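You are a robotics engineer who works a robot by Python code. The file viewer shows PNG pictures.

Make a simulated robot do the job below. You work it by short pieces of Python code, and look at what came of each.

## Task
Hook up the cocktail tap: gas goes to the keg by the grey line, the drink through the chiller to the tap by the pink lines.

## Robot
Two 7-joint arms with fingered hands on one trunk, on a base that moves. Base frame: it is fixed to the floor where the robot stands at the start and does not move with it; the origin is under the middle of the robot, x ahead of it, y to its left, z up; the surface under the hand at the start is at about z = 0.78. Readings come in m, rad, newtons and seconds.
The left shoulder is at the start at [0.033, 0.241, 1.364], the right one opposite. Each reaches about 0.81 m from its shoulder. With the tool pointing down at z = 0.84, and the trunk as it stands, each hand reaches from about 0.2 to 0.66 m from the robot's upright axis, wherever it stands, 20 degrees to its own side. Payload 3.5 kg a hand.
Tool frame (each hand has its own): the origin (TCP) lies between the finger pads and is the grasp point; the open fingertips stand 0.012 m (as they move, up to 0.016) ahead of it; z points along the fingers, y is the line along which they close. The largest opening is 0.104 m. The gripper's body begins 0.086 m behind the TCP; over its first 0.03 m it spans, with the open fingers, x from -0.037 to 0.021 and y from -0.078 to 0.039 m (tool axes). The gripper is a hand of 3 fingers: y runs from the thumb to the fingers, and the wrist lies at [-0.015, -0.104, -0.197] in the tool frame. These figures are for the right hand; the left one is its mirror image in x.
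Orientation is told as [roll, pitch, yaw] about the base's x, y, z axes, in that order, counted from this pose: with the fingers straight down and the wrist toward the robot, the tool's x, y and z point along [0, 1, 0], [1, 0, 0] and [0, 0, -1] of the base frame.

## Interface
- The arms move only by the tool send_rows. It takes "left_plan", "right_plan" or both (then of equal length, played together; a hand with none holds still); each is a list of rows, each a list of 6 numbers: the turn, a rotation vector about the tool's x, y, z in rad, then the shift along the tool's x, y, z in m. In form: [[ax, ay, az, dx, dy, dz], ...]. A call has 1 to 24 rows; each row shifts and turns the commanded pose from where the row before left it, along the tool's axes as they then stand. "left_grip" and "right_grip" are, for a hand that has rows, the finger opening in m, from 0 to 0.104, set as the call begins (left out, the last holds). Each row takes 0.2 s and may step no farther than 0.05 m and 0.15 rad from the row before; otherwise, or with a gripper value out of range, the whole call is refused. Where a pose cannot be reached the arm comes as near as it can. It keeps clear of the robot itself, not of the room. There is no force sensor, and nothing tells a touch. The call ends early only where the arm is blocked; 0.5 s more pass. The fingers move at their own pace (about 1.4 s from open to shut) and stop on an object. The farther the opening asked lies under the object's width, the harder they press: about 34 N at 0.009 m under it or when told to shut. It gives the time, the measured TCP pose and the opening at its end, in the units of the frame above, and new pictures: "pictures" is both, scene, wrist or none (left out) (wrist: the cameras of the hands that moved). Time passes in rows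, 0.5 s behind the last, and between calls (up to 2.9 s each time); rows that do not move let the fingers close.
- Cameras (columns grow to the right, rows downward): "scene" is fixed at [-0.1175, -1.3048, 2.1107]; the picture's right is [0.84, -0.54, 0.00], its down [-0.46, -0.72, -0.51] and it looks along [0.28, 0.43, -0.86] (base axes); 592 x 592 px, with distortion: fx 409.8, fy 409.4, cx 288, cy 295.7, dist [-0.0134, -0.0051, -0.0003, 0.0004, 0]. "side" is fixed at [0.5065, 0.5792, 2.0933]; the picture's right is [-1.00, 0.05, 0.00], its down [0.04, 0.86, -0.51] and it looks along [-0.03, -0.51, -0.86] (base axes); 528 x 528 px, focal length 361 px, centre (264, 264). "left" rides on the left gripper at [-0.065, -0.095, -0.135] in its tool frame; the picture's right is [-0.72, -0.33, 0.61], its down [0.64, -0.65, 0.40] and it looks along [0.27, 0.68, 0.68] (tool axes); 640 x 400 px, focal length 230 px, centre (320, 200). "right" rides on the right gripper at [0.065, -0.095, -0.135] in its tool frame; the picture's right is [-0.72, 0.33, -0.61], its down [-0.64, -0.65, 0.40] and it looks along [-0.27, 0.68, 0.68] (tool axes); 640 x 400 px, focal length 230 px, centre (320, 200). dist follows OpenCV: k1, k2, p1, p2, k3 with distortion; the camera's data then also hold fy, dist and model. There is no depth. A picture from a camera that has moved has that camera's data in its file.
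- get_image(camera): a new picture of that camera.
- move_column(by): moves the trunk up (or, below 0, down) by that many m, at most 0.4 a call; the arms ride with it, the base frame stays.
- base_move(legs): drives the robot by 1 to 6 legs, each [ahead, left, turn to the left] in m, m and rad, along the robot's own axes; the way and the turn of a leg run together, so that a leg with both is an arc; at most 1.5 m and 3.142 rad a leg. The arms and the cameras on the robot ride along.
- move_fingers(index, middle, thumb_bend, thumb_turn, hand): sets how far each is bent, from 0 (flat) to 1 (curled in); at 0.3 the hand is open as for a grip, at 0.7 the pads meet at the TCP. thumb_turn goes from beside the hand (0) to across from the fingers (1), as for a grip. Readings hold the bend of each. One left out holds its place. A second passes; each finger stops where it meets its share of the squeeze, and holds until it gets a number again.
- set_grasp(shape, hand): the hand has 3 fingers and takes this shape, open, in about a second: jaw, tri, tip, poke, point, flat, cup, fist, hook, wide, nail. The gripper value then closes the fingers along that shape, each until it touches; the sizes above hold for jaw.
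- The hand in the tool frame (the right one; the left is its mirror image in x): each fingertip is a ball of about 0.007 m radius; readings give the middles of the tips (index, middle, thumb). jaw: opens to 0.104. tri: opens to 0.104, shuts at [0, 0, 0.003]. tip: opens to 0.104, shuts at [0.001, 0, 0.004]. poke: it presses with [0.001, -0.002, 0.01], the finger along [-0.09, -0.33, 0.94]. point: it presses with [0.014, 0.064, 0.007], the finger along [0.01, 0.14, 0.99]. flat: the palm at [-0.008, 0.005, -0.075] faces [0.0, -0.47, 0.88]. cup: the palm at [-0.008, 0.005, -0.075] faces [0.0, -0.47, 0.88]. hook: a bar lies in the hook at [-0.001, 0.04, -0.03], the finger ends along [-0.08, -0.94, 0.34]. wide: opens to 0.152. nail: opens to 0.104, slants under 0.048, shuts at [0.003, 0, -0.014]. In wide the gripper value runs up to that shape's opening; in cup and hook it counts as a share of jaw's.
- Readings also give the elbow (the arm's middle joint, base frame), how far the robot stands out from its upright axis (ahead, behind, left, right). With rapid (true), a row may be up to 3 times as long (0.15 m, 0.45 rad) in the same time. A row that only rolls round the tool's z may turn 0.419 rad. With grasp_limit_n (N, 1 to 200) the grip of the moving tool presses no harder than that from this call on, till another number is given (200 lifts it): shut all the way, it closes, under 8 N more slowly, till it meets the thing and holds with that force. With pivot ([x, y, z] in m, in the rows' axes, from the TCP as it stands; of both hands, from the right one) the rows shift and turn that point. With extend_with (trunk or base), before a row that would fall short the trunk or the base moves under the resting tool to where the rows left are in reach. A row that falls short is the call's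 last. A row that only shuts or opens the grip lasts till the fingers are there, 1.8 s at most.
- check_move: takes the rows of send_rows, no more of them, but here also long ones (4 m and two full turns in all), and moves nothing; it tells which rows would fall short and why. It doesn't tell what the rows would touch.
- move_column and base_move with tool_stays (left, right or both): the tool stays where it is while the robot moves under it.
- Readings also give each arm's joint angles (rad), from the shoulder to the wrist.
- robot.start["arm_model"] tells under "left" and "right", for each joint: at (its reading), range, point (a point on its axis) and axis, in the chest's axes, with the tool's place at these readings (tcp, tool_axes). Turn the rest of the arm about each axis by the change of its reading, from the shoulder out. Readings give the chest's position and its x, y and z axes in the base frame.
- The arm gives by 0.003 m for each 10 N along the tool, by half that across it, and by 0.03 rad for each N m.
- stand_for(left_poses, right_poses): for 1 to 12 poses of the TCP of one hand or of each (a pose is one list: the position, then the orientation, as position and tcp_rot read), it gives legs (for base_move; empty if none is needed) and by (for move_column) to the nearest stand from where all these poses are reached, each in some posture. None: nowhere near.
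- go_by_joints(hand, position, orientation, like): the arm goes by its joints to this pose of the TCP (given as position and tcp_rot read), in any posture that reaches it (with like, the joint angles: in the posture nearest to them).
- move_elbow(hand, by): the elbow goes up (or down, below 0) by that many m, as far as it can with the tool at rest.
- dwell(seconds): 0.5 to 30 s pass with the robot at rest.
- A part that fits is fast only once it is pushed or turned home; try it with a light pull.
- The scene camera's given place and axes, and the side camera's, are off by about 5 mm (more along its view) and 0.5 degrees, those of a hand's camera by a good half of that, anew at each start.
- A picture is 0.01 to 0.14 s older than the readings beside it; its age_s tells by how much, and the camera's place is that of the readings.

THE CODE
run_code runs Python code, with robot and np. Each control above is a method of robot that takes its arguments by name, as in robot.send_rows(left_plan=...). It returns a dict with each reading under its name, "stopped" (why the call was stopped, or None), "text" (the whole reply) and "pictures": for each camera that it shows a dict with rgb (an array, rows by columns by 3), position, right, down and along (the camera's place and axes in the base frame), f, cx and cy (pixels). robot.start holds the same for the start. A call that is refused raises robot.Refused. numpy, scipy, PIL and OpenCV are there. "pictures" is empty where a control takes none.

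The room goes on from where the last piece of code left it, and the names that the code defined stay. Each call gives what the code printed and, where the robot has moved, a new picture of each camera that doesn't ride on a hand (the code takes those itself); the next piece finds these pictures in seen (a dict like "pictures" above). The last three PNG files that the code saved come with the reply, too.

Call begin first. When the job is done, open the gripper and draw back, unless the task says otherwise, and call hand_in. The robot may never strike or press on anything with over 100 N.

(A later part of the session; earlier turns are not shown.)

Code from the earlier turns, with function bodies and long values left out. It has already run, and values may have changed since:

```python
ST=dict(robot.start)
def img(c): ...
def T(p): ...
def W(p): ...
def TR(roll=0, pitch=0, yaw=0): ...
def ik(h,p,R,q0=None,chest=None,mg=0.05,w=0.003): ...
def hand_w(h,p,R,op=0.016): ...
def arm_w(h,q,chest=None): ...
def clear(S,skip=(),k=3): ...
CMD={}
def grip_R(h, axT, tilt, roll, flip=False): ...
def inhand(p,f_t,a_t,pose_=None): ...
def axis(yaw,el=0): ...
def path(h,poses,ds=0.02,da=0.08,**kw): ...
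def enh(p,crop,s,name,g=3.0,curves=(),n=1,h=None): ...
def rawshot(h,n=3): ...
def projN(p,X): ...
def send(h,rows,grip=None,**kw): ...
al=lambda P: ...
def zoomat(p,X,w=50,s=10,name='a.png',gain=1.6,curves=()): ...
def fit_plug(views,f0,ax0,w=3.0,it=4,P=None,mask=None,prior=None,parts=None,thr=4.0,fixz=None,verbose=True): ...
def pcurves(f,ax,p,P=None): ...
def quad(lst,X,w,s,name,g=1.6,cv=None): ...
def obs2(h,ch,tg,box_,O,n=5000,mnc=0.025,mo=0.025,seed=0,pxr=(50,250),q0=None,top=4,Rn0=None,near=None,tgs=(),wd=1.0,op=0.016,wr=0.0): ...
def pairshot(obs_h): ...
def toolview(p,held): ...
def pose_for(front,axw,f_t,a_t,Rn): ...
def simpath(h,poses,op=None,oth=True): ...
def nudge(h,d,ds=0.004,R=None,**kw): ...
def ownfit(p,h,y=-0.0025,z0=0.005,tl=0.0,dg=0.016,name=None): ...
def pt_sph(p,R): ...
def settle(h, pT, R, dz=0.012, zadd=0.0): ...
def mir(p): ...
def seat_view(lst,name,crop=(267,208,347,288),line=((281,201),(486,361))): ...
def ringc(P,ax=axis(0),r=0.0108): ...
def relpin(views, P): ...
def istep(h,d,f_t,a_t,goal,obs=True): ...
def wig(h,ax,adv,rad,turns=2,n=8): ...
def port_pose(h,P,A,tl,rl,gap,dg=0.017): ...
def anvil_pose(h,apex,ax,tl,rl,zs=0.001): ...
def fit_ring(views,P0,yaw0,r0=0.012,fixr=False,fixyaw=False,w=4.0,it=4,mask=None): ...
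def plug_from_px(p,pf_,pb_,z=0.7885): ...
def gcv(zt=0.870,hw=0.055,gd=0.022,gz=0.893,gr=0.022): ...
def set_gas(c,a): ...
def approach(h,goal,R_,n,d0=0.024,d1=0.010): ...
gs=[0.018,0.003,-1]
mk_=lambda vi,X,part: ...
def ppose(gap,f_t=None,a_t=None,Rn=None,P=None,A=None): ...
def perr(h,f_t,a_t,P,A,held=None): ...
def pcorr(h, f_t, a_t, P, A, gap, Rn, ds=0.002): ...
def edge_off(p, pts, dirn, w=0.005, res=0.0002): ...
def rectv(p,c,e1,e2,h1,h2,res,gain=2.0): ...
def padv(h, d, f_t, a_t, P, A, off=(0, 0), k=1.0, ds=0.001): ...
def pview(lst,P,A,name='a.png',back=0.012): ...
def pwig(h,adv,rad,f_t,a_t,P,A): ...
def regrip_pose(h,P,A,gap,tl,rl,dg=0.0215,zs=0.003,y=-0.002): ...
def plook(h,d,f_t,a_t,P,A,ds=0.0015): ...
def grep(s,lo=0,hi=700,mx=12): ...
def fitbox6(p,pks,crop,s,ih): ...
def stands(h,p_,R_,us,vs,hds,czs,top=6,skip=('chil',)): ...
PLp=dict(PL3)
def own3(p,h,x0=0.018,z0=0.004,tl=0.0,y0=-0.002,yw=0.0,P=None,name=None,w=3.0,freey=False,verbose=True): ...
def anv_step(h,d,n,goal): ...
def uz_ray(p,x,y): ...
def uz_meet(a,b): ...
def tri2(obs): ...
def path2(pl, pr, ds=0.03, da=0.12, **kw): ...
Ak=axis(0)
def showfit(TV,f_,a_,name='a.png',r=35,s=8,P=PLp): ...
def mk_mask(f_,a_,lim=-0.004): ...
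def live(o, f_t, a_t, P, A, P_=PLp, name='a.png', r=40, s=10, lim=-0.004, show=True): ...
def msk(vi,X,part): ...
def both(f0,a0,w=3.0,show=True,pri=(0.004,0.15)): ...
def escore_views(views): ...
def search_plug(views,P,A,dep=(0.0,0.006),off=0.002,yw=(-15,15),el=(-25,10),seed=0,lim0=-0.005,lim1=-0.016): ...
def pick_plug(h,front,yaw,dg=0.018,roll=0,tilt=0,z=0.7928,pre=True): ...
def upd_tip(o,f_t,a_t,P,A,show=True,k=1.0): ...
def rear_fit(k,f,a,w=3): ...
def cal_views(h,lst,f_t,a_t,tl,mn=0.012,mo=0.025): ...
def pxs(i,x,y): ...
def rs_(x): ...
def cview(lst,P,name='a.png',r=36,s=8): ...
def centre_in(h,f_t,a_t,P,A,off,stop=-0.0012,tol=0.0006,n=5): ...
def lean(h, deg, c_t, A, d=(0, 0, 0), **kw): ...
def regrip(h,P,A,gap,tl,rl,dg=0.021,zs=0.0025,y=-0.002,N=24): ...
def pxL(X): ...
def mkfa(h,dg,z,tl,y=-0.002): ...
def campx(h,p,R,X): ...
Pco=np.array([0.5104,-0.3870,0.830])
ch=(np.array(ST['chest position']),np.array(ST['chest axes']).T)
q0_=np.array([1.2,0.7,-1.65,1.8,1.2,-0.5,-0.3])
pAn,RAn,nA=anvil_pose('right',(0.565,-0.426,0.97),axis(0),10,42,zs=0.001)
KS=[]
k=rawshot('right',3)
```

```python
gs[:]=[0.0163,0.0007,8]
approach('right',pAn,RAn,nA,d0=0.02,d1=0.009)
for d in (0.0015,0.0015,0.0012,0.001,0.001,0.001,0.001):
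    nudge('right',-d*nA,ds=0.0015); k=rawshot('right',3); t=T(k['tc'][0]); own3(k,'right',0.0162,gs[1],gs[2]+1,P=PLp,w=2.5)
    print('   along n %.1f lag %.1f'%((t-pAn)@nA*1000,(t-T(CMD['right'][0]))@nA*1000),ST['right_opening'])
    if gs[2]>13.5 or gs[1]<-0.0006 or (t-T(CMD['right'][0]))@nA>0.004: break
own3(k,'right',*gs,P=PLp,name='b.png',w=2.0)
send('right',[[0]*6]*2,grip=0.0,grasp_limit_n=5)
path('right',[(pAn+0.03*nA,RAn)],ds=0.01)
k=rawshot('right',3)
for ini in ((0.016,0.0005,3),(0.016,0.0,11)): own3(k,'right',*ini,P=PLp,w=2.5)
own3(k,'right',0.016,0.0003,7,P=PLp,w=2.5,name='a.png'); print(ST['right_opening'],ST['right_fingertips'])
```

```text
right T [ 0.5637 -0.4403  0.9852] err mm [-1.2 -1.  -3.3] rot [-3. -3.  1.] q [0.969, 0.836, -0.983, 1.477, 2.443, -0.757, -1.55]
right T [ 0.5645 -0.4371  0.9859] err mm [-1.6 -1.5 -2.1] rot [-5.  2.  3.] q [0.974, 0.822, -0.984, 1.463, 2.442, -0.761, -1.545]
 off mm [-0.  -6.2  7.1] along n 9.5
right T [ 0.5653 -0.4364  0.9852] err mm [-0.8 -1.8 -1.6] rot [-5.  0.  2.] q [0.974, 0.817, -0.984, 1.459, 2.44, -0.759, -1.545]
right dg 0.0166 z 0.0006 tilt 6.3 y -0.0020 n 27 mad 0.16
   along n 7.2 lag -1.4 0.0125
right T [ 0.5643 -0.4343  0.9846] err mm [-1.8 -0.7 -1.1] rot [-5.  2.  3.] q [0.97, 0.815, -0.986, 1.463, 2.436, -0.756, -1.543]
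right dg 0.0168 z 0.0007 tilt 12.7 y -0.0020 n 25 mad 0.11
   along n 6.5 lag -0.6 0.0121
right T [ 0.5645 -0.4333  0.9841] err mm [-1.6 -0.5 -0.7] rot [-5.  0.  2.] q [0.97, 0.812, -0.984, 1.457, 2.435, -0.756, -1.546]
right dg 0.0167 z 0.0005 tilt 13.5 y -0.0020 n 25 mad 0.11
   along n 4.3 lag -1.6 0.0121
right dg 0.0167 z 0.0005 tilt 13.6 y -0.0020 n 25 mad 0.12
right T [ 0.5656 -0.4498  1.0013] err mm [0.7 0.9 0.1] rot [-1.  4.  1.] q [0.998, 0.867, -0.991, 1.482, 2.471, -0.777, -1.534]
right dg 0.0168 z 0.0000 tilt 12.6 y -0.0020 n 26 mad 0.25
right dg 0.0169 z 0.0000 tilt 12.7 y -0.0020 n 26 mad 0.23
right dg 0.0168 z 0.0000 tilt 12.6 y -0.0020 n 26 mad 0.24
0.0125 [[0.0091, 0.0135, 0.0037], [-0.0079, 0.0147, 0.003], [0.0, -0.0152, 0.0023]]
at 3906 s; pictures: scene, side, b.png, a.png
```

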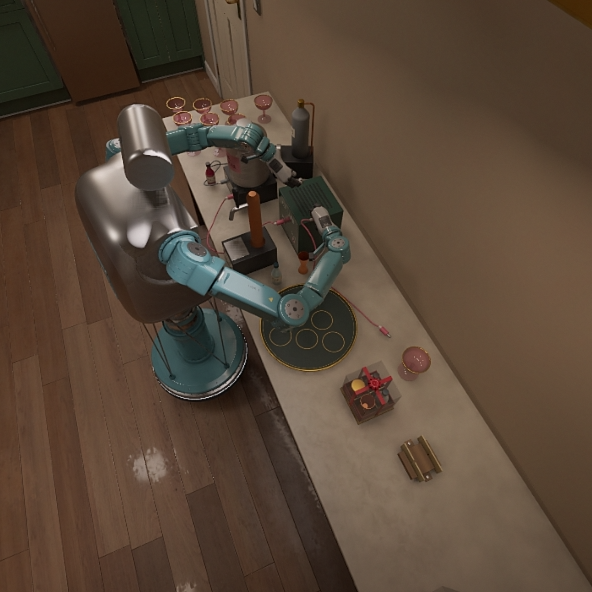

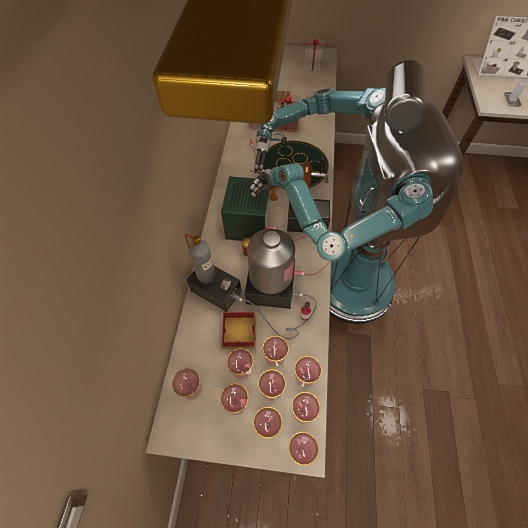

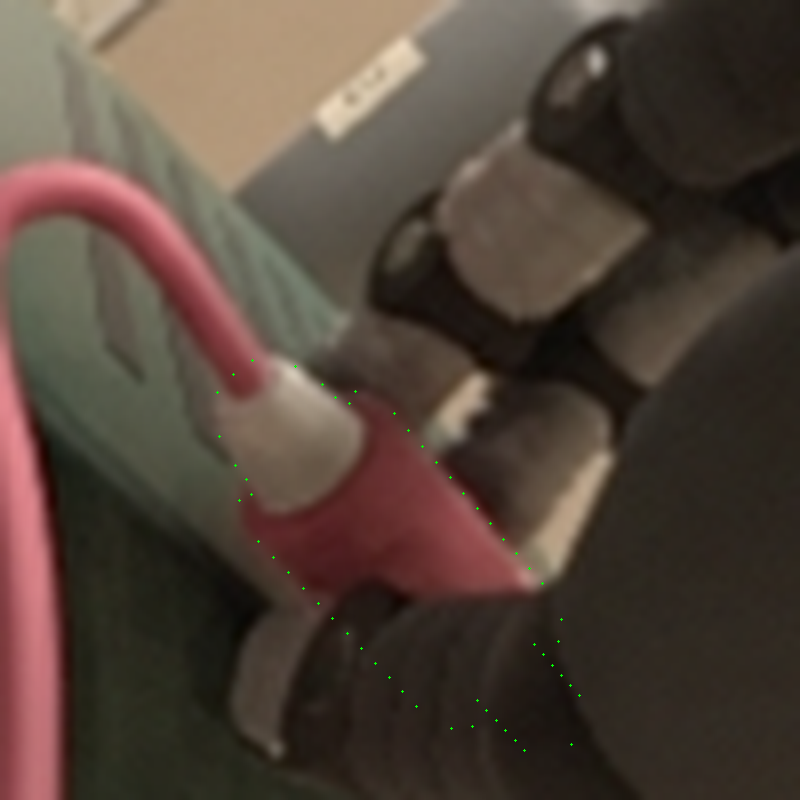

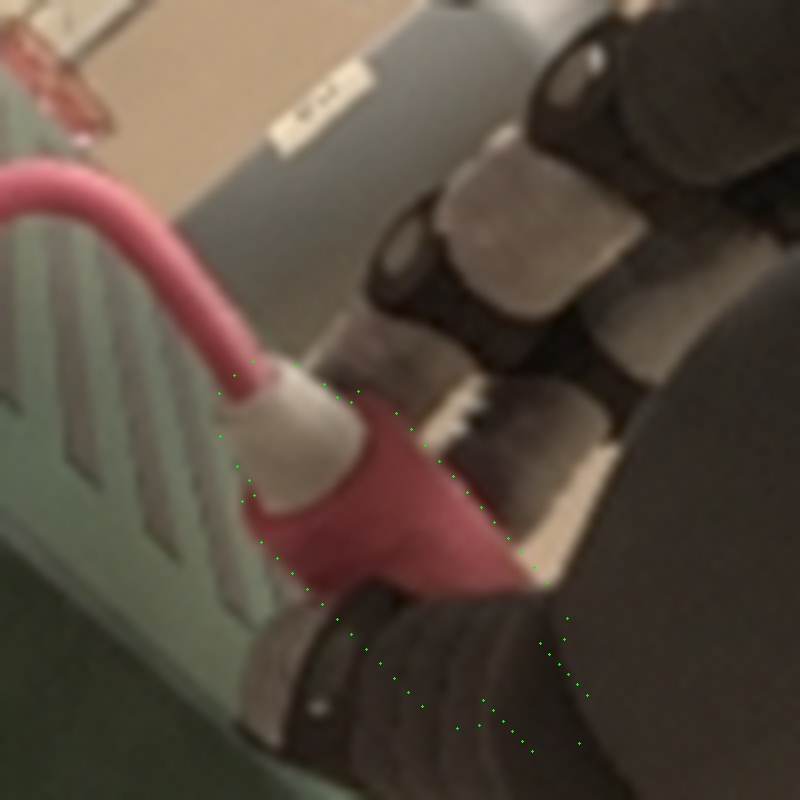

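```python
def o3(name=None,w=2.5):
    k=rawshot('right',2); r=own3(k,'right',0.0166,gs[1],gs[2],P=PLp,w=w,name=name); return k,r
send('right',[[0]*6]*2,grip=0.0,grasp_limit_n=4); o3()
robot.dwell(seconds=0.6); o3()
send('right',[[0]*6]*1,grip=0.0,grasp_limit_n=5); o3()
Ra=grip_R('right',Ak,11,8)
pp=[((0.50,-0.48,1.01),grip_R('right',Ak,11,30)),((0.455,-0.485,0.99),grip_R('right',Ak,11,15)),((0.455,-0.46,0.94),Ra),((0.46,-0.45,0.895),Ra)]
pp2=[((0.462,-0.447,0.86),Ra),((0.464,-0.445,0.83),Ra),((0.474,-0.44,0.83),Ra),((0.475,-0.42,0.83),Ra),((0.475,-0.386,0.83),Ra)]
E,c,po=simpath('right',pp+pp2,op=0.014)
if E<0.002 and po>0.02:
    path('right',pp,ds=0.025,da=0.1); k,_=o3('a.png'); enh(k,(0,0,640,400),2,'b.png',g=1.4); zoomat(img('scene'),(0.5,-0.52,0.82),60,8,'c.png')
```

```text
right dg 0.0169 z -0.0004 tilt 16.0 y -0.0020 n 26 mad 0.20
right dg 0.0169 z -0.0004 tilt 16.1 y -0.0020 n 27 mad 0.17
right dg 0.0170 z -0.0003 tilt 12.4 y -0.0020 n 26 mad 0.19
sim right ikerr 0.0000 [(0.0393, 'h:chil'), (0.1073, 'h:tower'), (0.1157, 'h:jigger'), (0.1761, 'a:chil')] other 0.100 q [ 1.1   1.13 -1.14  1.89  2.22 -0.62 -1.21]
sim right ikerr 0.0001 [(0.0506, 'h:chil'), (0.0698, 'h:tower'), (0.0926, 'h:spout'), (0.1574, 'a:tower')] other 0.115 q [ 1.24  1.17 -1.28  2.11  1.73 -0.68 -0.7 ]
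sim right ikerr 0.0000 [(0.0352, 'h:chil'), (0.0499, 'h:tower'), (0.0616, 'h:tapb'), (0.0811, 'h:sbottle')] other 0.114 q [ 1.24  1.02 -1.37  2.07  1.44 -0.72 -0.49]
sim right ikerr 0.0000 [(0.0294, 'h:chil'), (0.0294, 'h:jigger'), (0.0294, 'h:tapb'), (0.103, 'a:chil')] other 0.117 q [ 1.16  0.95 -1.41  1.98  1.37 -0.65 -0.53]
sim right ikerr 0.0000 [(0.0143, 'h:jigger'), (0.0195, 'h:tapb'), (0.0274, 'h:chil'), (0.0832, 'a:sbottle')] other 0.130 q [ 1.11  0.91 -1.44  1.9   1.35 -0.59 -0.58]
sim right ikerr 0.0000 [(0.0128, 'h:jigger'), (0.0131, 'h:tapb'), (0.0254, 'h:chil'), (0.0569, 'a:sbottle')] other 0.148 q [ 1.06  0.87 -1.46  1.82  1.36 -0.53 -0.64]
sim right ikerr 0.0000 [(0.0035, 'h:jigger'), (0.0154, 'h:chil'), (0.0179, 'h:tapb'), (0.0586, 'a:sbottle')] other 0.151 q [ 1.07  0.85 -1.46  1.78  1.39 -0.54 -0.67]
sim right ikerr 0.0000 [(0.006, 'h:jigger'), (0.0144, 'h:chil'), (0.0232, 'h:tapb'), (0.0535, 'a:chil')] other 0.140 q [ 1.08  0.79 -1.46  1.76  1.34 -0.55 -0.6 ]
sim right ikerr 0.0000 [(0.0144, 'h:chil'), (0.0219, 'h:jigger'), (0.0237, 'h:tapb'), (0.0258, 'a:chil')] other 0.122 q [ 1.09  0.69 -1.46  1.72  1.25 -0.58 -0.5 ]
right T [ 0.4605 -0.4521  0.8927] err mm [ 0.5 -2.1 -2.3] rot [ 3. -0.  0.] q [1.241, 0.965, -1.518, 1.972, 1.405, -0.588, -0.529]
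right dg 0.0161 z -0.0003 tilt 15.9 y -0.0020 n 26 mad 0.21
c.png (243, 210, 363, 330) 8
at 3910 s; pictures: scene, side, a.png, b.png, c.png
```

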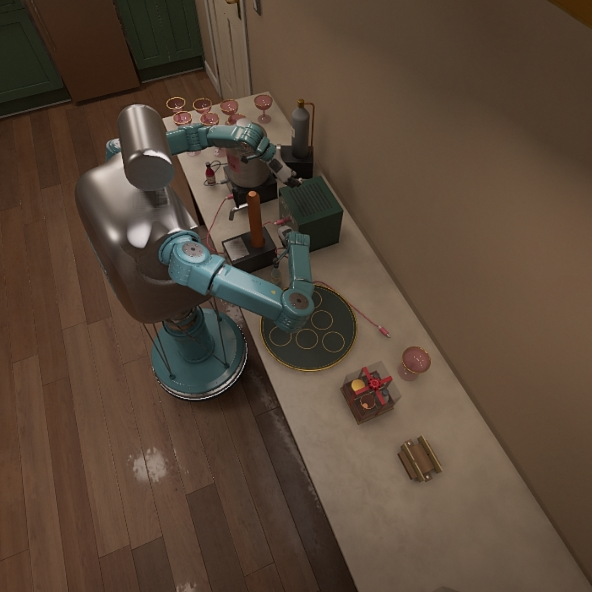

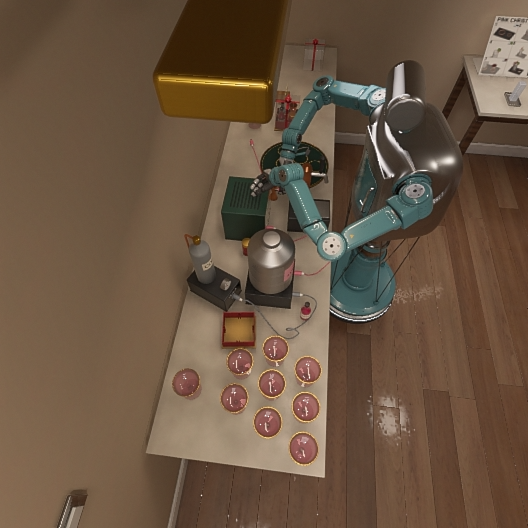

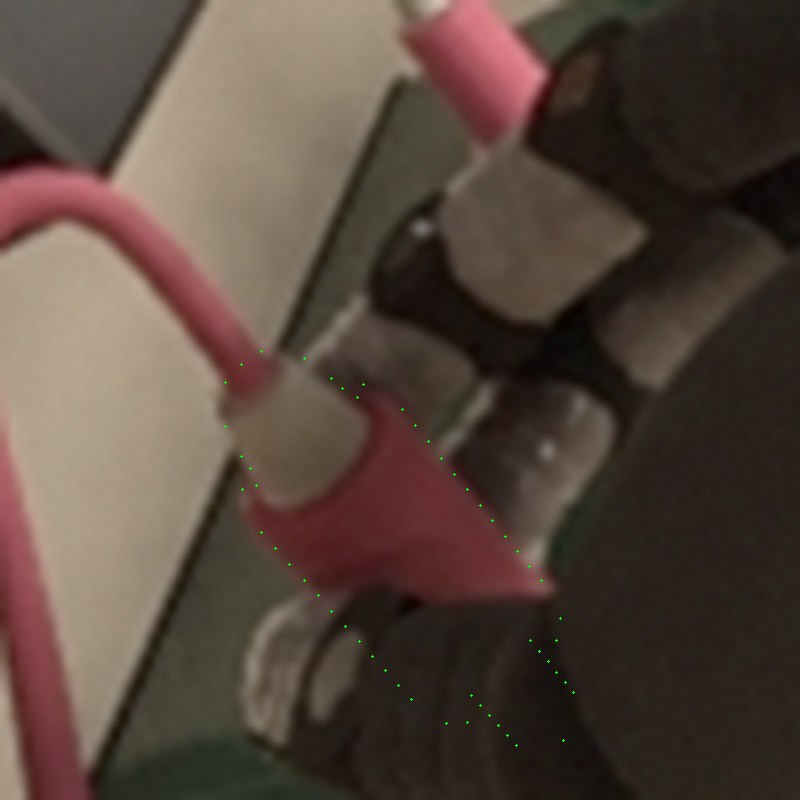

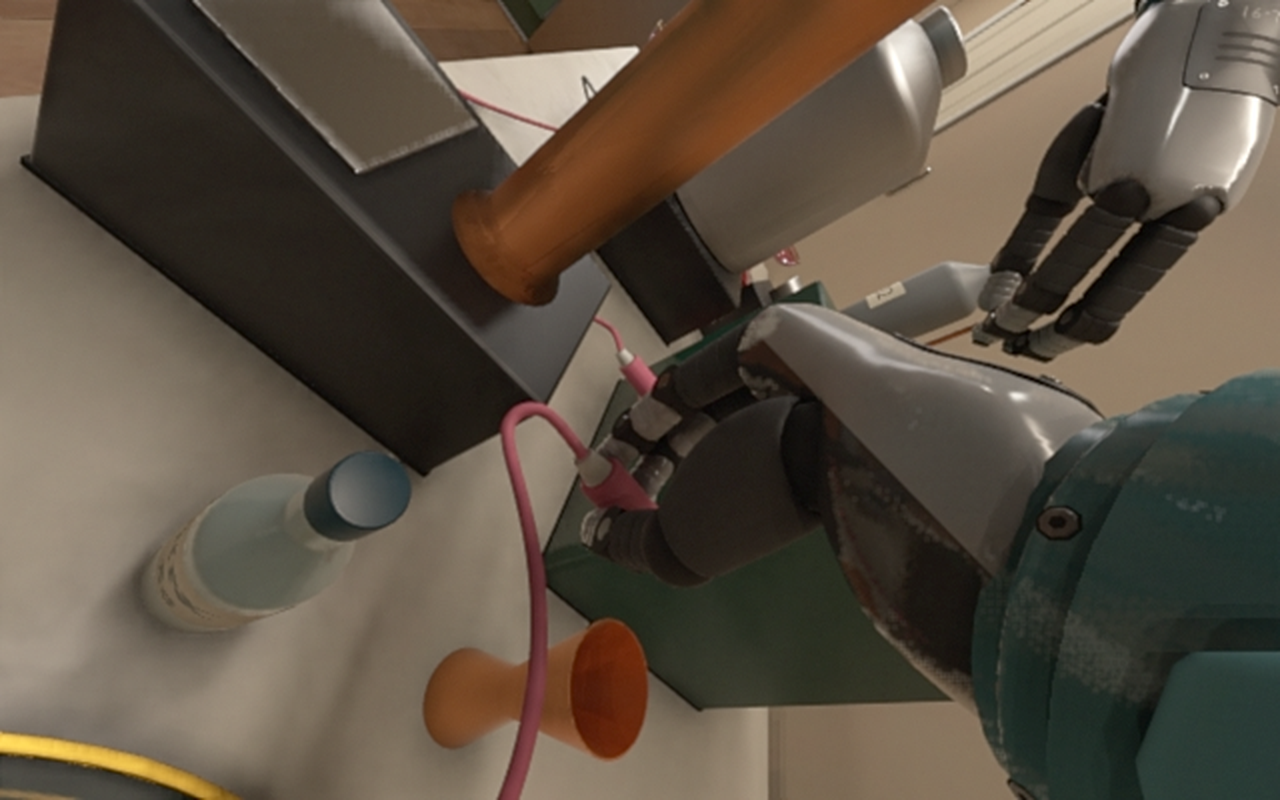

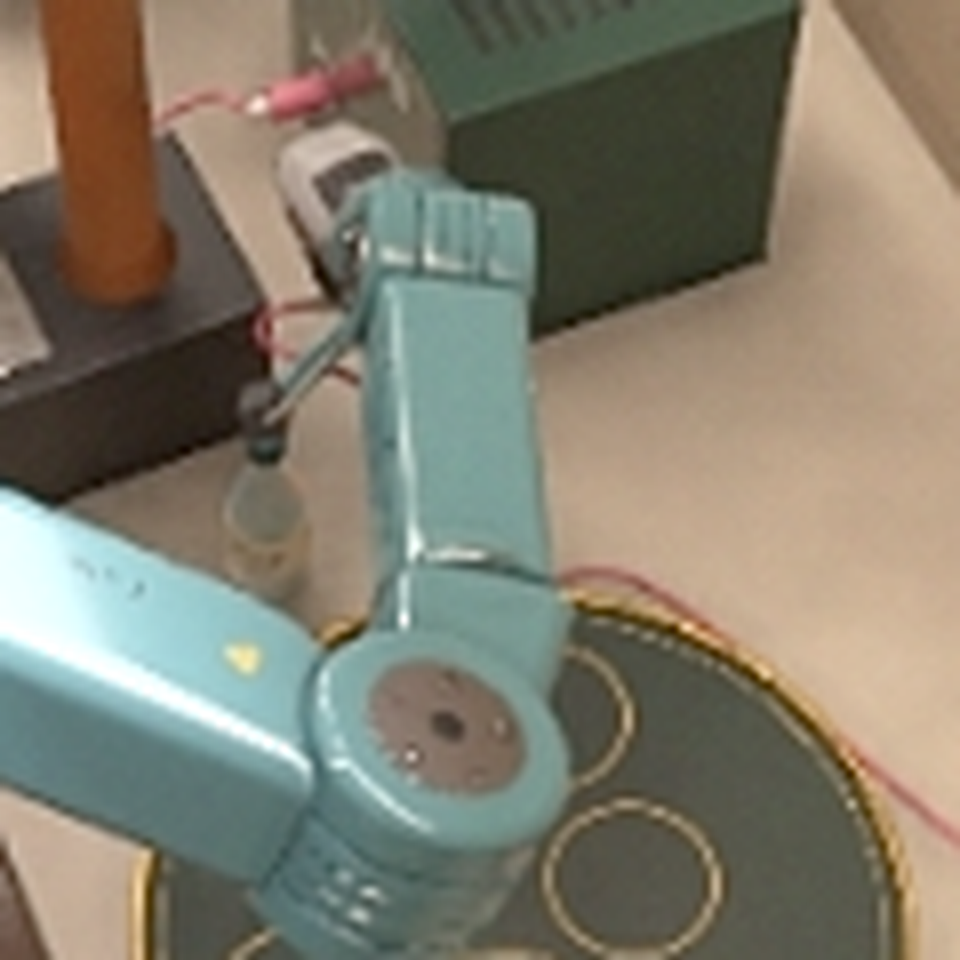

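```python
ROb=TR(41,11,-85); pOb=np.array([0.610,-0.378,1.010])
print(campx('left',pOb,ROb,Pco))
E,c,po=simpath('left',[(pOb+[-0.02,0.03,0.02],ROb),(pOb,ROb)],op=0.02); assert E<0.003 and c>0.015 and po>0.025
Ra=grip_R('right',Ak,13,8)
pp2=[((0.463,-0.449,0.86),Ra),((0.465,-0.446,0.831),Ra),((0.469,-0.432,0.831),Ra),((0.473,-0.415,0.831),Ra)]
E,c,po=simpath('right',pp2,op=0.014); assert E<0.002 and c>0.007
ok=True; KS=[]
for q_ in pp2:
    path('right',[q_],ds=0.008,da=0.05); k,r_=o3(); KS.append(k)
    if gs[2]>19.5: ok=False; break
E,c,po=simpath('left',[(pOb+[-0.02,0.03,0.02],ROb),(pOb,ROb)],op=0.02); assert po>0.025
path('left',[(pOb+[-0.02,0.03,0.02],ROb),(pOb,ROb)],ds=0.03)
o=pairshot('left'); f1,a1=own3(o['own'],'right',0.0166,gs[1],gs[2],P=PLp,w=2.5,name='a.png'); enh(o['own'],(200,150,400,350),4,'b.png',g=1.5); enh(o,(440,0,640,160),5,'c.png',g=1.3)
print(ok,ST['right_opening'],ST['right_fingertips']); perr('right',f1,a1,Pco,Ak,o['held'])
```

```text
(array([ 0.466, -0.308,  1.086]), array([526.,  99.]))
sim left ikerr 0.0000 [(0.0391, 'a:keg'), (0.0425, 'h:chil'), (0.0528, 'a:kegn'), (0.0768, 'h:tower')] other 0.098 q [ 1.32  0.17 -1.1   1.48 -2.24  1.17  2.33]
sim left ikerr 0.0000 [(0.0225, 'h:chil'), (0.0433, 'a:keg'), (0.064, 'a:kegn'), (0.0642, 'a:tower')] other 0.089 q [ 1.32  0.06 -1.13  1.31 -2.27  1.1   2.3 ]
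sim right ikerr 0.0000 [(0.0133, 'h:jigger'), (0.0197, 'h:tapb'), (0.0267, 'h:chil'), (0.0817, 'a:sbottle')] other 0.133 q [ 1.18  0.93 -1.54  1.92  1.3  -0.52 -0.52]
sim right ikerr 0.0000 [(0.0122, 'h:jigger'), (0.0126, 'h:tapb'), (0.0242, 'h:sbottle'), (0.0257, 'h:chil')] other 0.149 q [ 1.13  0.89 -1.56  1.85  1.3  -0.47 -0.56]
sim right ikerr 0.0000 [(0.0121, 'h:jigger'), (0.0145, 'h:tapb'), (0.0205, 'h:chil'), (0.0542, 'a:sbottle')] other 0.149 q [ 1.14  0.85 -1.56  1.82  1.27 -0.48 -0.53]
sim right ikerr 0.0000 [(0.0136, 'h:jigger'), (0.0165, 'h:chil'), (0.0183, 'h:tapb'), (0.0531, 'a:chil')] other 0.138 q [ 1.14  0.79 -1.55  1.79  1.24 -0.49 -0.49]
right T [ 0.4631 -0.4511  0.8575] err mm [ 0.1 -2.1 -2.5] rot [-3.  3. -4.] q [1.166, 0.935, -1.539, 1.922, 1.293, -0.517, -0.518]
right dg 0.0172 z -0.0001 tilt 12.5 y -0.0020 n 27 mad 0.13
right T [ 0.4643 -0.4478  0.8295] err mm [-0.7 -1.8 -1.5] rot [-3.  3. -4.] q [1.122, 0.892, -1.553, 1.848, 1.285, -0.471, -0.557]
right dg 0.0173 z -0.0002 tilt 12.1 y -0.0020 n 26 mad 0.29
right T [ 0.4696 -0.4329  0.8283] err mm [ 0.6 -0.9 -2.7] rot [-3.  3. -4.] q [1.124, 0.843, -1.546, 1.819, 1.258, -0.487, -0.524]
right dg 0.0176 z 0.0001 tilt 11.5 y -0.0020 n 25 mad 0.18
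right T [ 0.4733 -0.4147  0.829 ] err mm [ 0.3  0.3 -2. ] rot [-6.  2. -3.] q [1.124, 0.791, -1.536, 1.792, 1.22, -0.506, -0.478]
right dg 0.0163 z -0.0000 tilt 10.4 y -0.0020 n 25 mad 0.15
sim left ikerr 0.0000 [(0.0388, 'a:keg'), (0.0425, 'h:chil'), (0.0526, 'a:kegn'), (0.0768, 'h:tower')] other 0.117 q [ 1.32  0.17 -1.1   1.49 -2.24  1.17  2.33]
sim left ikerr 0.0000 [(0.0225, 'h:chil'), (0.043, 'a:keg'), (0.0638, 'a:kegn'), (0.0643, 'a:tower')] other 0.102 q [ 1.32  0.06 -1.13  1.31 -2.27  1.1   2.3 ]
left T [ 0.6117 -0.3773  1.011 ] err mm [1.7 0.7 1. ] rot [ 2. -2.  0.] q [1.332, 0.058, -1.138, 1.304, -2.262, 1.089, 2.3]
275 left [ 0.4682 -0.3086  1.0905]
right dg 0.0175 z -0.0004 tilt 11.5 y -0.0020 n 27 mad 0.16
True 0.0148 [[0.0093, 0.0121, 0.0029], [-0.009, 0.0145, 0.0039], [-0.0009, -0.0153, 0.0034]]
  tip: along -5.7 left -30.5 up -0.1 | yaw -0.4 el 1.4
at 3917 s; pictures: scene, side, a.png, b.png, c.png
```

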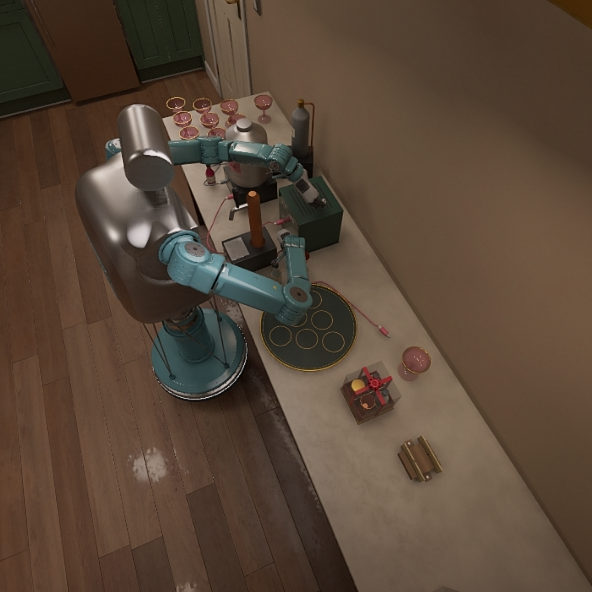

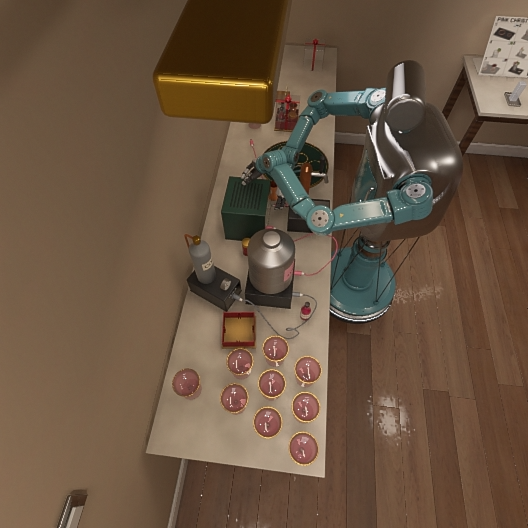

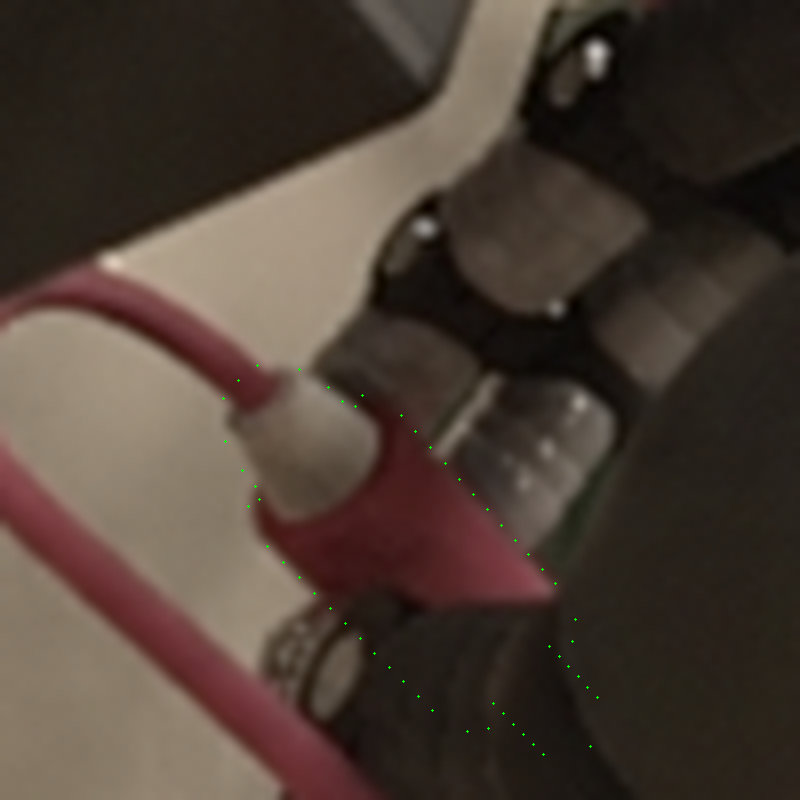

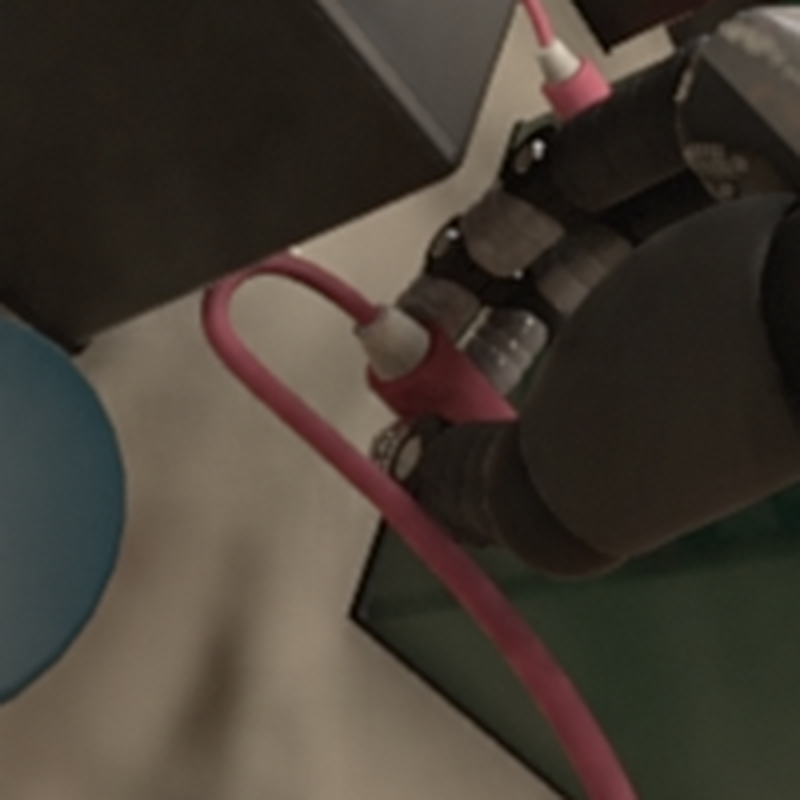

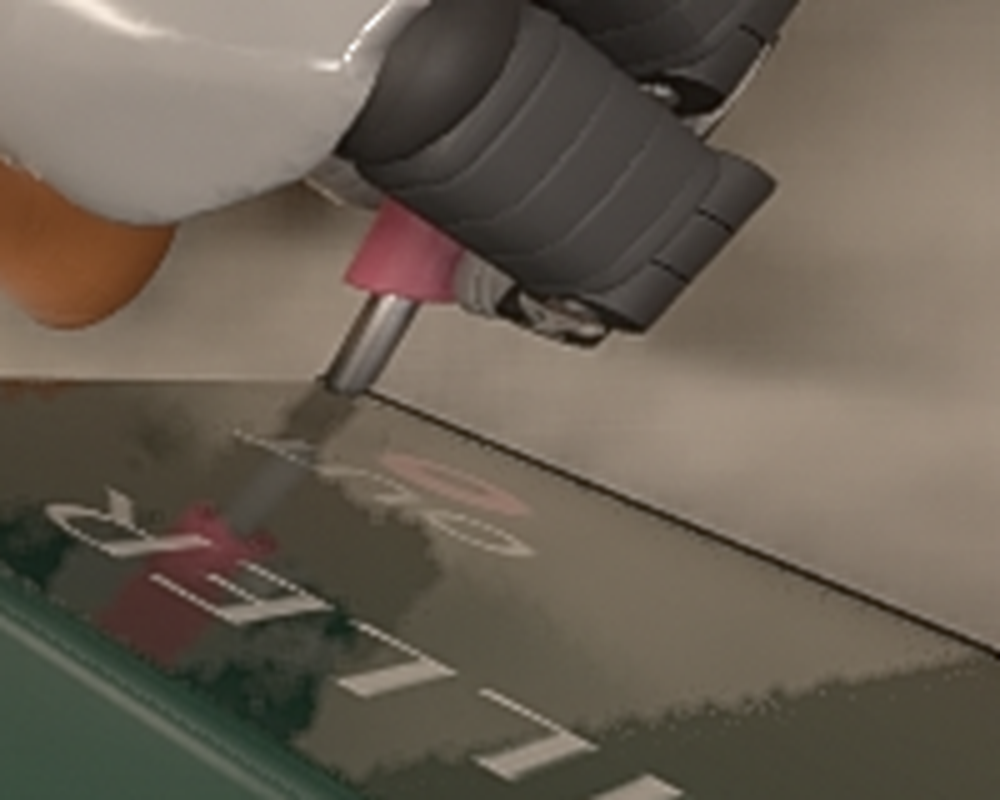

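```python
Pl,_=fit_ring([o],Pco,0,fixr=True,fixyaw=True); cl=T(o['position']); Pl=cl+(Pl-cl)*(0.830-cl[2])/(Pl[2]-cl[2]); print('ring at z .83',Pl)
Pco=Pl
f2,a2=live(o,f1,a1,Pco+[0,-0.03,0],Ak,name='c.png')
HS=[o]
for dv in ((0.002,0.008,0),(0,0.008,0),(0,0.007,0),(0,0.005,0)):
    nudge('right',np.array(dv),ds=0.003); o=pairshot('left'); HS.append(o); f1,a1=own3(o['own'],'right',0.0168,gs[1],gs[2],P=PLp,w=2.5); perr('right',f1,a1,Pco,Ak,o['held']); print(ST['right_opening'],ST['right_fingertips'])
    if gs[2]>19 or gs[2]<4: break
enh(o['own'],(200,150,400,350),4,'b.png',g=1.5); live(o,f1,a1,Pco,Ak,name='a.png')
```

```text
ring [ 0.5111 -0.3872  0.8267] yaw -0.0 r 0.0120 n 51 mad 0.11
ring at z .83 [ 0.5105 -0.3862  0.83  ]
  seen: along -4.7 across -2.0 (model -1.2), dir left 0.92 up -0.38, ang -3.4 (model -0.9)
right T [ 0.4753 -0.4069  0.8301] err mm [ 0.3  0.1 -0.9] rot [-5.  3. -4.] q [1.127, 0.763, -1.532, 1.77, 1.215, -0.511, -0.471]
276 left [ 0.4682 -0.3085  1.0905]
right dg 0.0172 z -0.0007 tilt 17.1 y -0.0020 n 25 mad 0.15
  tip: along -2.9 left -22.6 up -2.8 | yaw 0.3 el -4.2
0.0149 [[0.0093, 0.0121, 0.0029], [-0.009, 0.0145, 0.0039], [-0.0009, -0.0153, 0.0034]]
right T [ 0.4753 -0.4003  0.8282] err mm [ 0.3 -1.3 -2.8] rot [-3.  3. -5.] q [1.124, 0.742, -1.529, 1.761, 1.196, -0.517, -0.452]
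277 left [ 0.4682 -0.3085  1.0905]
right dg 0.0174 z -0.0008 tilt 18.2 y -0.0020 n 26 mad 0.20
  tip: along -3.0 left -16.0 up -4.2 | yaw 0.5 el -5.3
0.0149 [[0.0093, 0.0121, 0.0029], [-0.009, 0.0145, 0.0039], [0.0005, -0.0147, 0.0035]]
right T [ 0.476  -0.3946  0.8286] err mm [ 1.  -2.6 -2.4] rot [-6.  3. -4.] q [1.124, 0.723, -1.524, 1.754, 1.178, -0.525, -0.431]
278 left [ 0.4682 -0.3084  1.0905]
right dg 0.0175 z -0.0008 tilt 17.6 y -0.0020 n 26 mad 0.16
  tip: along -2.6 left -9.1 up -3.6 | yaw 0.4 el -4.8
0.0148 [[0.0093, 0.0121, 0.0029], [-0.009, 0.0145, 0.0039], [-0.0017, -0.0155, 0.0028]]
right T [ 0.4754 -0.3876  0.8292] err mm [ 0.4 -0.6 -1.8] rot [-4.  3. -2.] q [1.122, 0.709, -1.52, 1.751, 1.164, -0.532, -0.415]
279 left [ 0.4682 -0.3085  1.0905]
right dg 0.0179 z -0.0007 tilt 16.7 y -0.0020 n 26 mad 0.13
  tip: along -2.8 left -3.7 up -2.1 | yaw 0.3 el -3.7
0.0148 [[0.0093, 0.0121, 0.0029], [-0.009, 0.0145, 0.0039], [-0.0017, -0.0155, 0.0028]]
  seen: along -2.4 across -3.0 (model -3.0), dir left 0.96 up -0.29, ang 7.3 (model 1.3)
at 3923 s; pictures: scene, side, c.png, b.png, a.png
```

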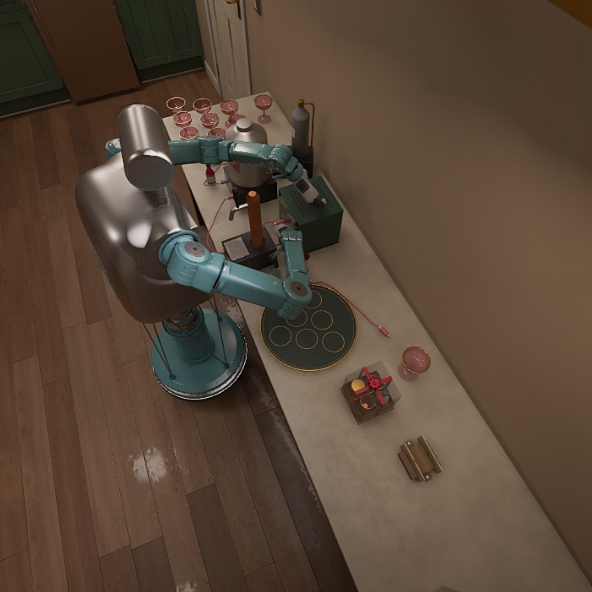

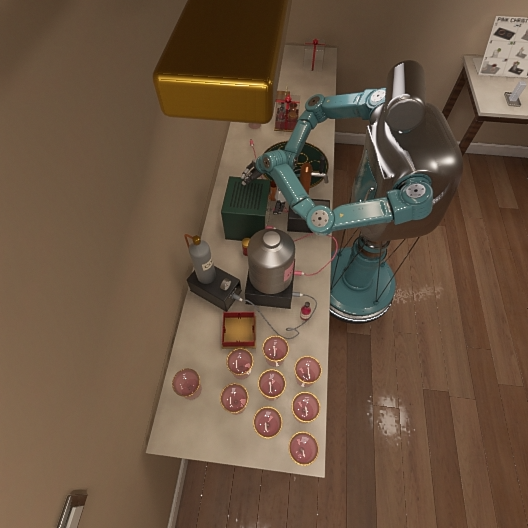

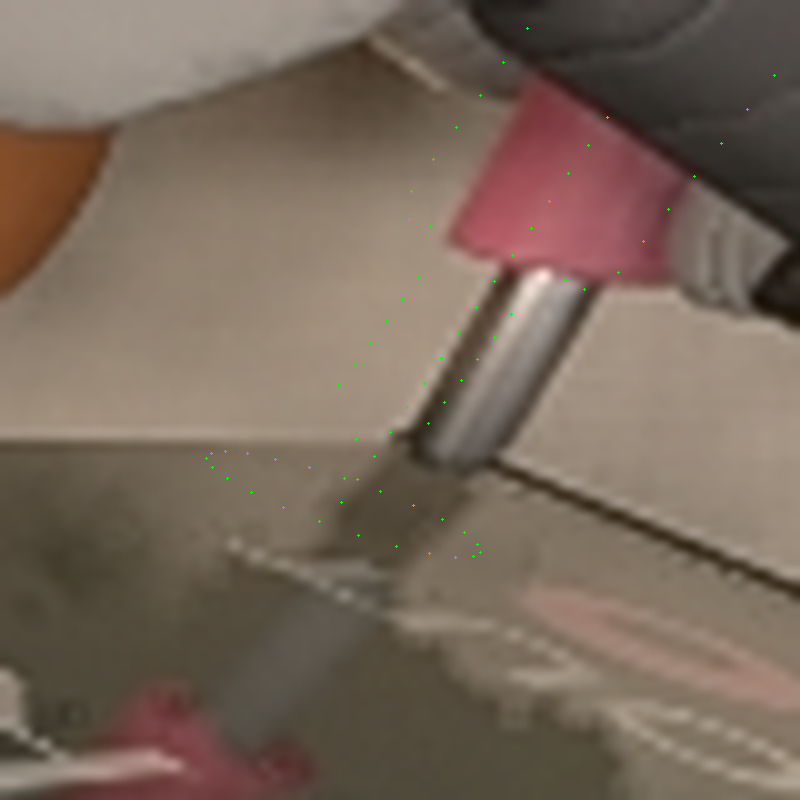

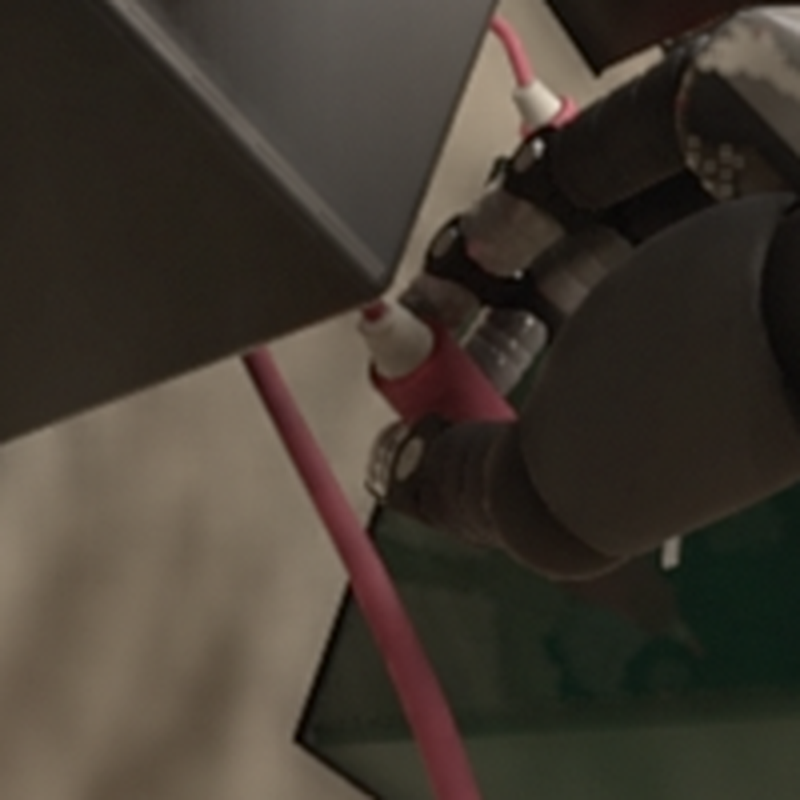

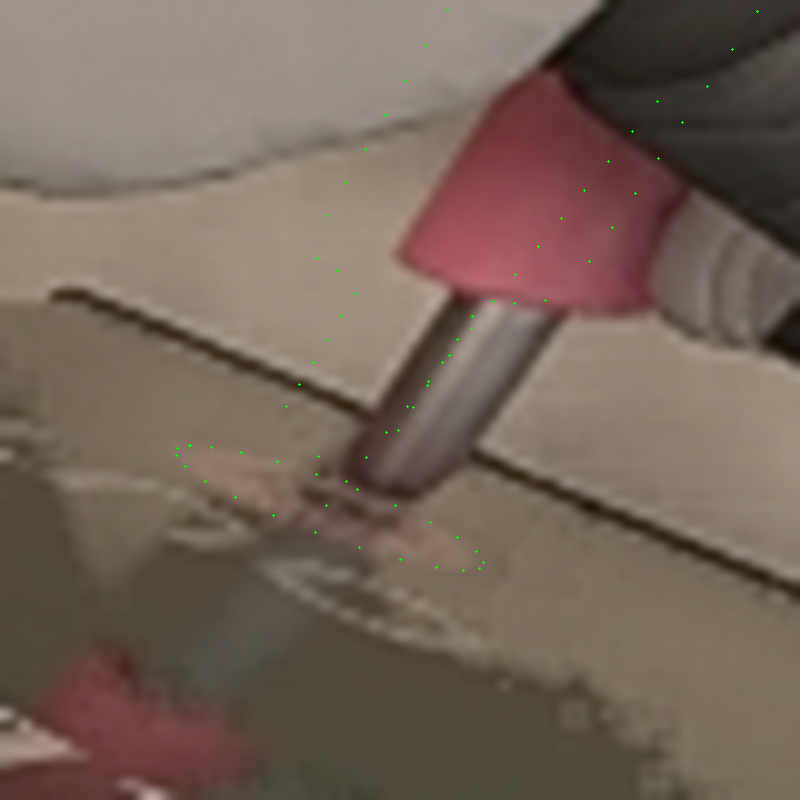

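```python
def duo(o,f_t,a_t,h,dLR,P,A,lim=-0.004,w=2.5,show=True,prior=(0.004,0.15)):
    # joint fit in the holder's own camera and the observer's (shifted by dLR into the holder's frame)
    sg=1 if h=='left' else -1; o2=dict(o); o2['position']=np.array(o['position'])+W(dLR)
    TV=[toolview(o['own'],o['own']['tc']),toolview(o2,o['held'])]; t,Rh=o['held']
    def msk(vi,X,part):
        if vi==0: return not((part in('boot','end','rear')) or (part=='bar' and ((X[1]>-0.001 and sg*X[0]<0.014) or sg*X[0]<-0.006)))
        return (part in('boot','end','rear')) or (part=='bar' and (X-f_t)@a_t<lim) or ((T(t+Rh@X)-P)@A>-0.001)
    f,a=fit_plug(TV,f_t,a_t,P=PLp,mask=msk,prior=prior,w=w,verbose=False)
    print('  duo f',f.round(4),'tilt %.1f yaw %.1f'%(np.degrees(np.arcsin(a[2])),np.degrees(np.arcsin(a[1])))); perr(h,f,a,P,A,o['held'])
    if show:
        enh(TV[0],(280,180,380,280) if h=='left' else (260,180,360,280),7,'b.png',g=1.7,curves=pcurves(f,a,TV[0],PLp))
        fw,aw=inhand(o,f,a,o['held']); q,_=projN(o2,np.array([W(P-0.008*A)])); x,y=q[0]
        enh(o2,(int(x)-40,int(y)-40,int(x)+40,int(y)+40),9,'a.png',g=1.5,curves=pcurves(fw,aw,o2,PLp)+ringc(P,A,0.012)+[[W(P-t_*A) for t_ in np.linspace(0,0.03,16)]])
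    return f,a
PcoL=Pl.copy(); PcoR=np.array([0.5104,-0.3886,0.8298]); dLR=PcoR-PcoL; Pco=PcoR
fd=f1+np.array([0,0.0021,0.0029])
for i_ in (0,-1):
    fd_,ad_=duo(HS[i_],fd,a1,'right',dLR,Pco,Ak,w=3,show=False); fd_,ad_=duo(HS[i_],fd_,ad_,'right',dLR,Pco,Ak,w=2)
fd,ad=fd_,ad_
```

```text
duo f [-0.0167 -0.0006  0.0053] tilt 18.5 yaw 4.2
  tip: along -5.7 left -25.9 up -3.6 | yaw 4.7 el -5.0
  duo f [-0.0167 -0.0007  0.0054] tilt 18.7 yaw 4.0
  tip: along -5.7 left -26.0 up -3.8 | yaw 4.5 el -5.2
  duo f [-0.0168 -0.0005  0.0059] tilt 19.2 yaw 2.7
  tip: along -2.7 left 1.2 up -3.7 | yaw 3.3 el -5.9
  duo f [-0.0168 -0.0005  0.0059] tilt 19.2 yaw 2.7
  tip: along -2.7 left 1.2 up -3.7 | yaw 3.3 el -5.9
at 3923 s; pictures: b.png, a.png
```

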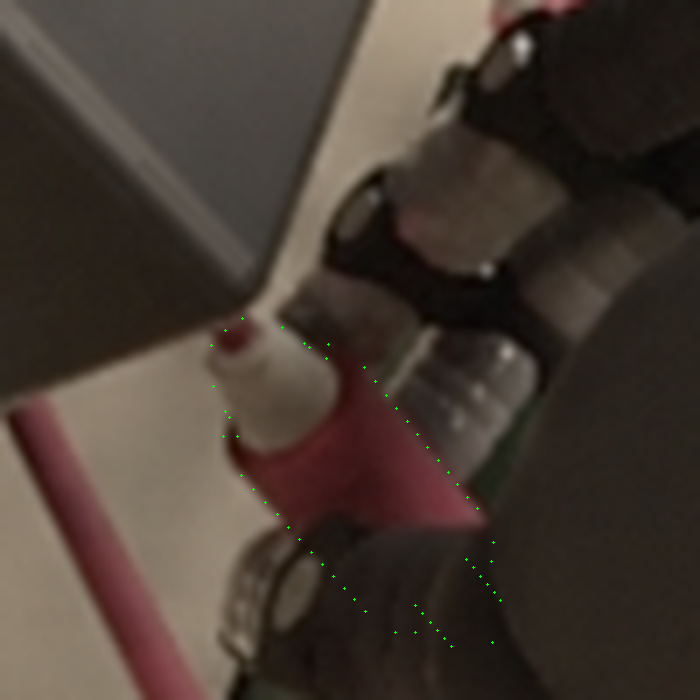

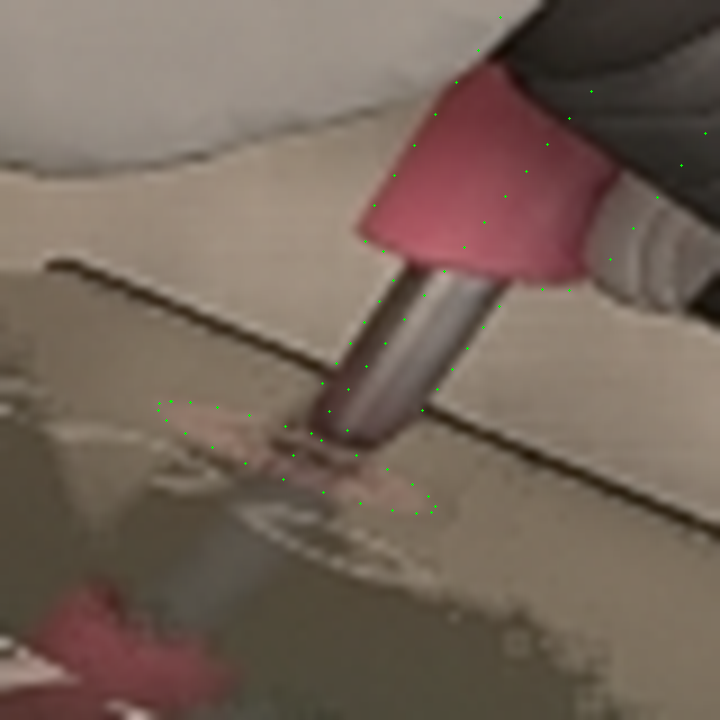

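```python
lean('right',2,fd+0.0148*ad,Ak,d=(-0.0005,-0.001,0.003))
o=pairshot('left'); HS.append(o); fd,ad=duo(o,fd,ad,'right',dLR,Pco,Ak,show=False)
for it_ in range(4):
    t,R_=HS[-1]['held']; e=T(t+R_@(fd+0.0148*ad))-Pco
    if np.hypot(e[1],e[2])<0.0006 and e[0]>-0.0022: break
    padv('right',float(np.clip((-0.0012-e[0])*0.6,0,0.0015)),fd,ad,Pco,Ak,k=0.7); fd,ad=duo(HS[-1],fd,ad,'right',dLR,Pco,Ak,show=False)
fd,ad=duo(HS[-1],fd,ad,'right',dLR,Pco,Ak,w=2)
```

```text
right T [ 0.4742 -0.3892  0.8294] err mm [-0.2 -1.2 -3.5] rot [ 2.  1. -4.] q [1.105, 0.719, -1.51, 1.777, 1.082, -0.525, -0.375]
280 left [ 0.4682 -0.3084  1.0905]
  duo f [-0.0171 -0.0007  0.0061] tilt 19.3 yaw 1.8
  tip: along -2.7 left 0.3 up -3.0 | yaw 2.4 el -4.0
right T [ 0.4753 -0.3883  0.8312] err mm [ 0.  -0.1 -3.8] rot [ 0.  1. -4.] q [1.107, 0.721, -1.508, 1.78, 1.082, -0.529, -0.372]
281 left [ 0.4682 -0.3084  1.0905]
  tip: along -2.5 left 0.4 up -0.7 | yaw 2.3 el -4.0
  lag along 0.3 0.0148 [[0.0093, 0.0121, 0.0029], [-0.009, 0.0145, 0.0039], [-0.0017, -0.0155, 0.0028]]
  duo f [-0.0168 -0.0007  0.0059] tilt 19.9 yaw 2.6
  tip: along -2.9 left 0.5 up -0.7 | yaw 3.3 el -4.5
right T [ 0.4765 -0.3899  0.8322] err mm [ 0.2 -1.4 -3.3] rot [ 0.  1. -4.] q [1.11, 0.723, -1.508, 1.78, 1.089, -0.529, -0.377]
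282 left [ 0.4682 -0.3084  1.0905]
  tip: along -1.3 left -0.4 up 0.5 | yaw 3.3 el -4.5
  lag along -0.3 0.0148 [[0.0093, 0.0121, 0.0029], [-0.009, 0.0145, 0.0039], [-0.0017, -0.0155, 0.0028]]
  duo f [-0.0163 -0.0001  0.0053] tilt 19.6 yaw 4.3
  tip: along -2.0 left 0.5 up 1.1 | yaw 4.9 el -4.0
right T [ 0.4762 -0.3901  0.8328] err mm [-0.6 -1.1 -1.9] rot [ 0.  1. -4.] q [1.11, 0.724, -1.51, 1.777, 1.094, -0.525, -0.386]
283 left [ 0.4682 -0.3085  1.0905]
  tip: along -2.4 left -1.0 up 0.1 | yaw 4.9 el -4.0
  lag along 0.6 0.0148 [[0.0093, 0.0121, 0.0029], [-0.009, 0.0145, 0.0039], [-0.0017, -0.0155, 0.0028]]
  duo f [-0.0167 -0.0005  0.0062] tilt 20.8 yaw 3.1
  tip: along -1.7 left -1.5 up -1.1 | yaw 3.9 el -5.4
right T [ 0.4785 -0.3888  0.8331] err mm [ 1.4 -0.9 -2.3] rot [ 0.  1. -4.] q [1.112, 0.719, -1.51, 1.773, 1.096, -0.529, -0.384]
284 left [ 0.4682 -0.3084  1.0905]
  tip: along 0.0 left 0.9 up 0.1 | yaw 4.0 el -5.3
  lag along -0.9 0.0148 [[0.0093, 0.0121, 0.0029], [-0.009, 0.0145, 0.0039], [-0.0017, -0.0155, 0.0028]]
  duo f [-0.0161 -0.0005  0.0056] tilt 21.2 yaw 4.1
  tip: along -0.8 left 1.0 up 0.4 | yaw 5.0 el -5.6
  duo f [-0.016  -0.0006  0.0054] tilt 21.2 yaw 4.1
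  tip: along -0.9 left 0.9 up 0.5 | yaw 5.0 el -5.6
at 3929 s; pictures: scene, side, b.png, a.png
```

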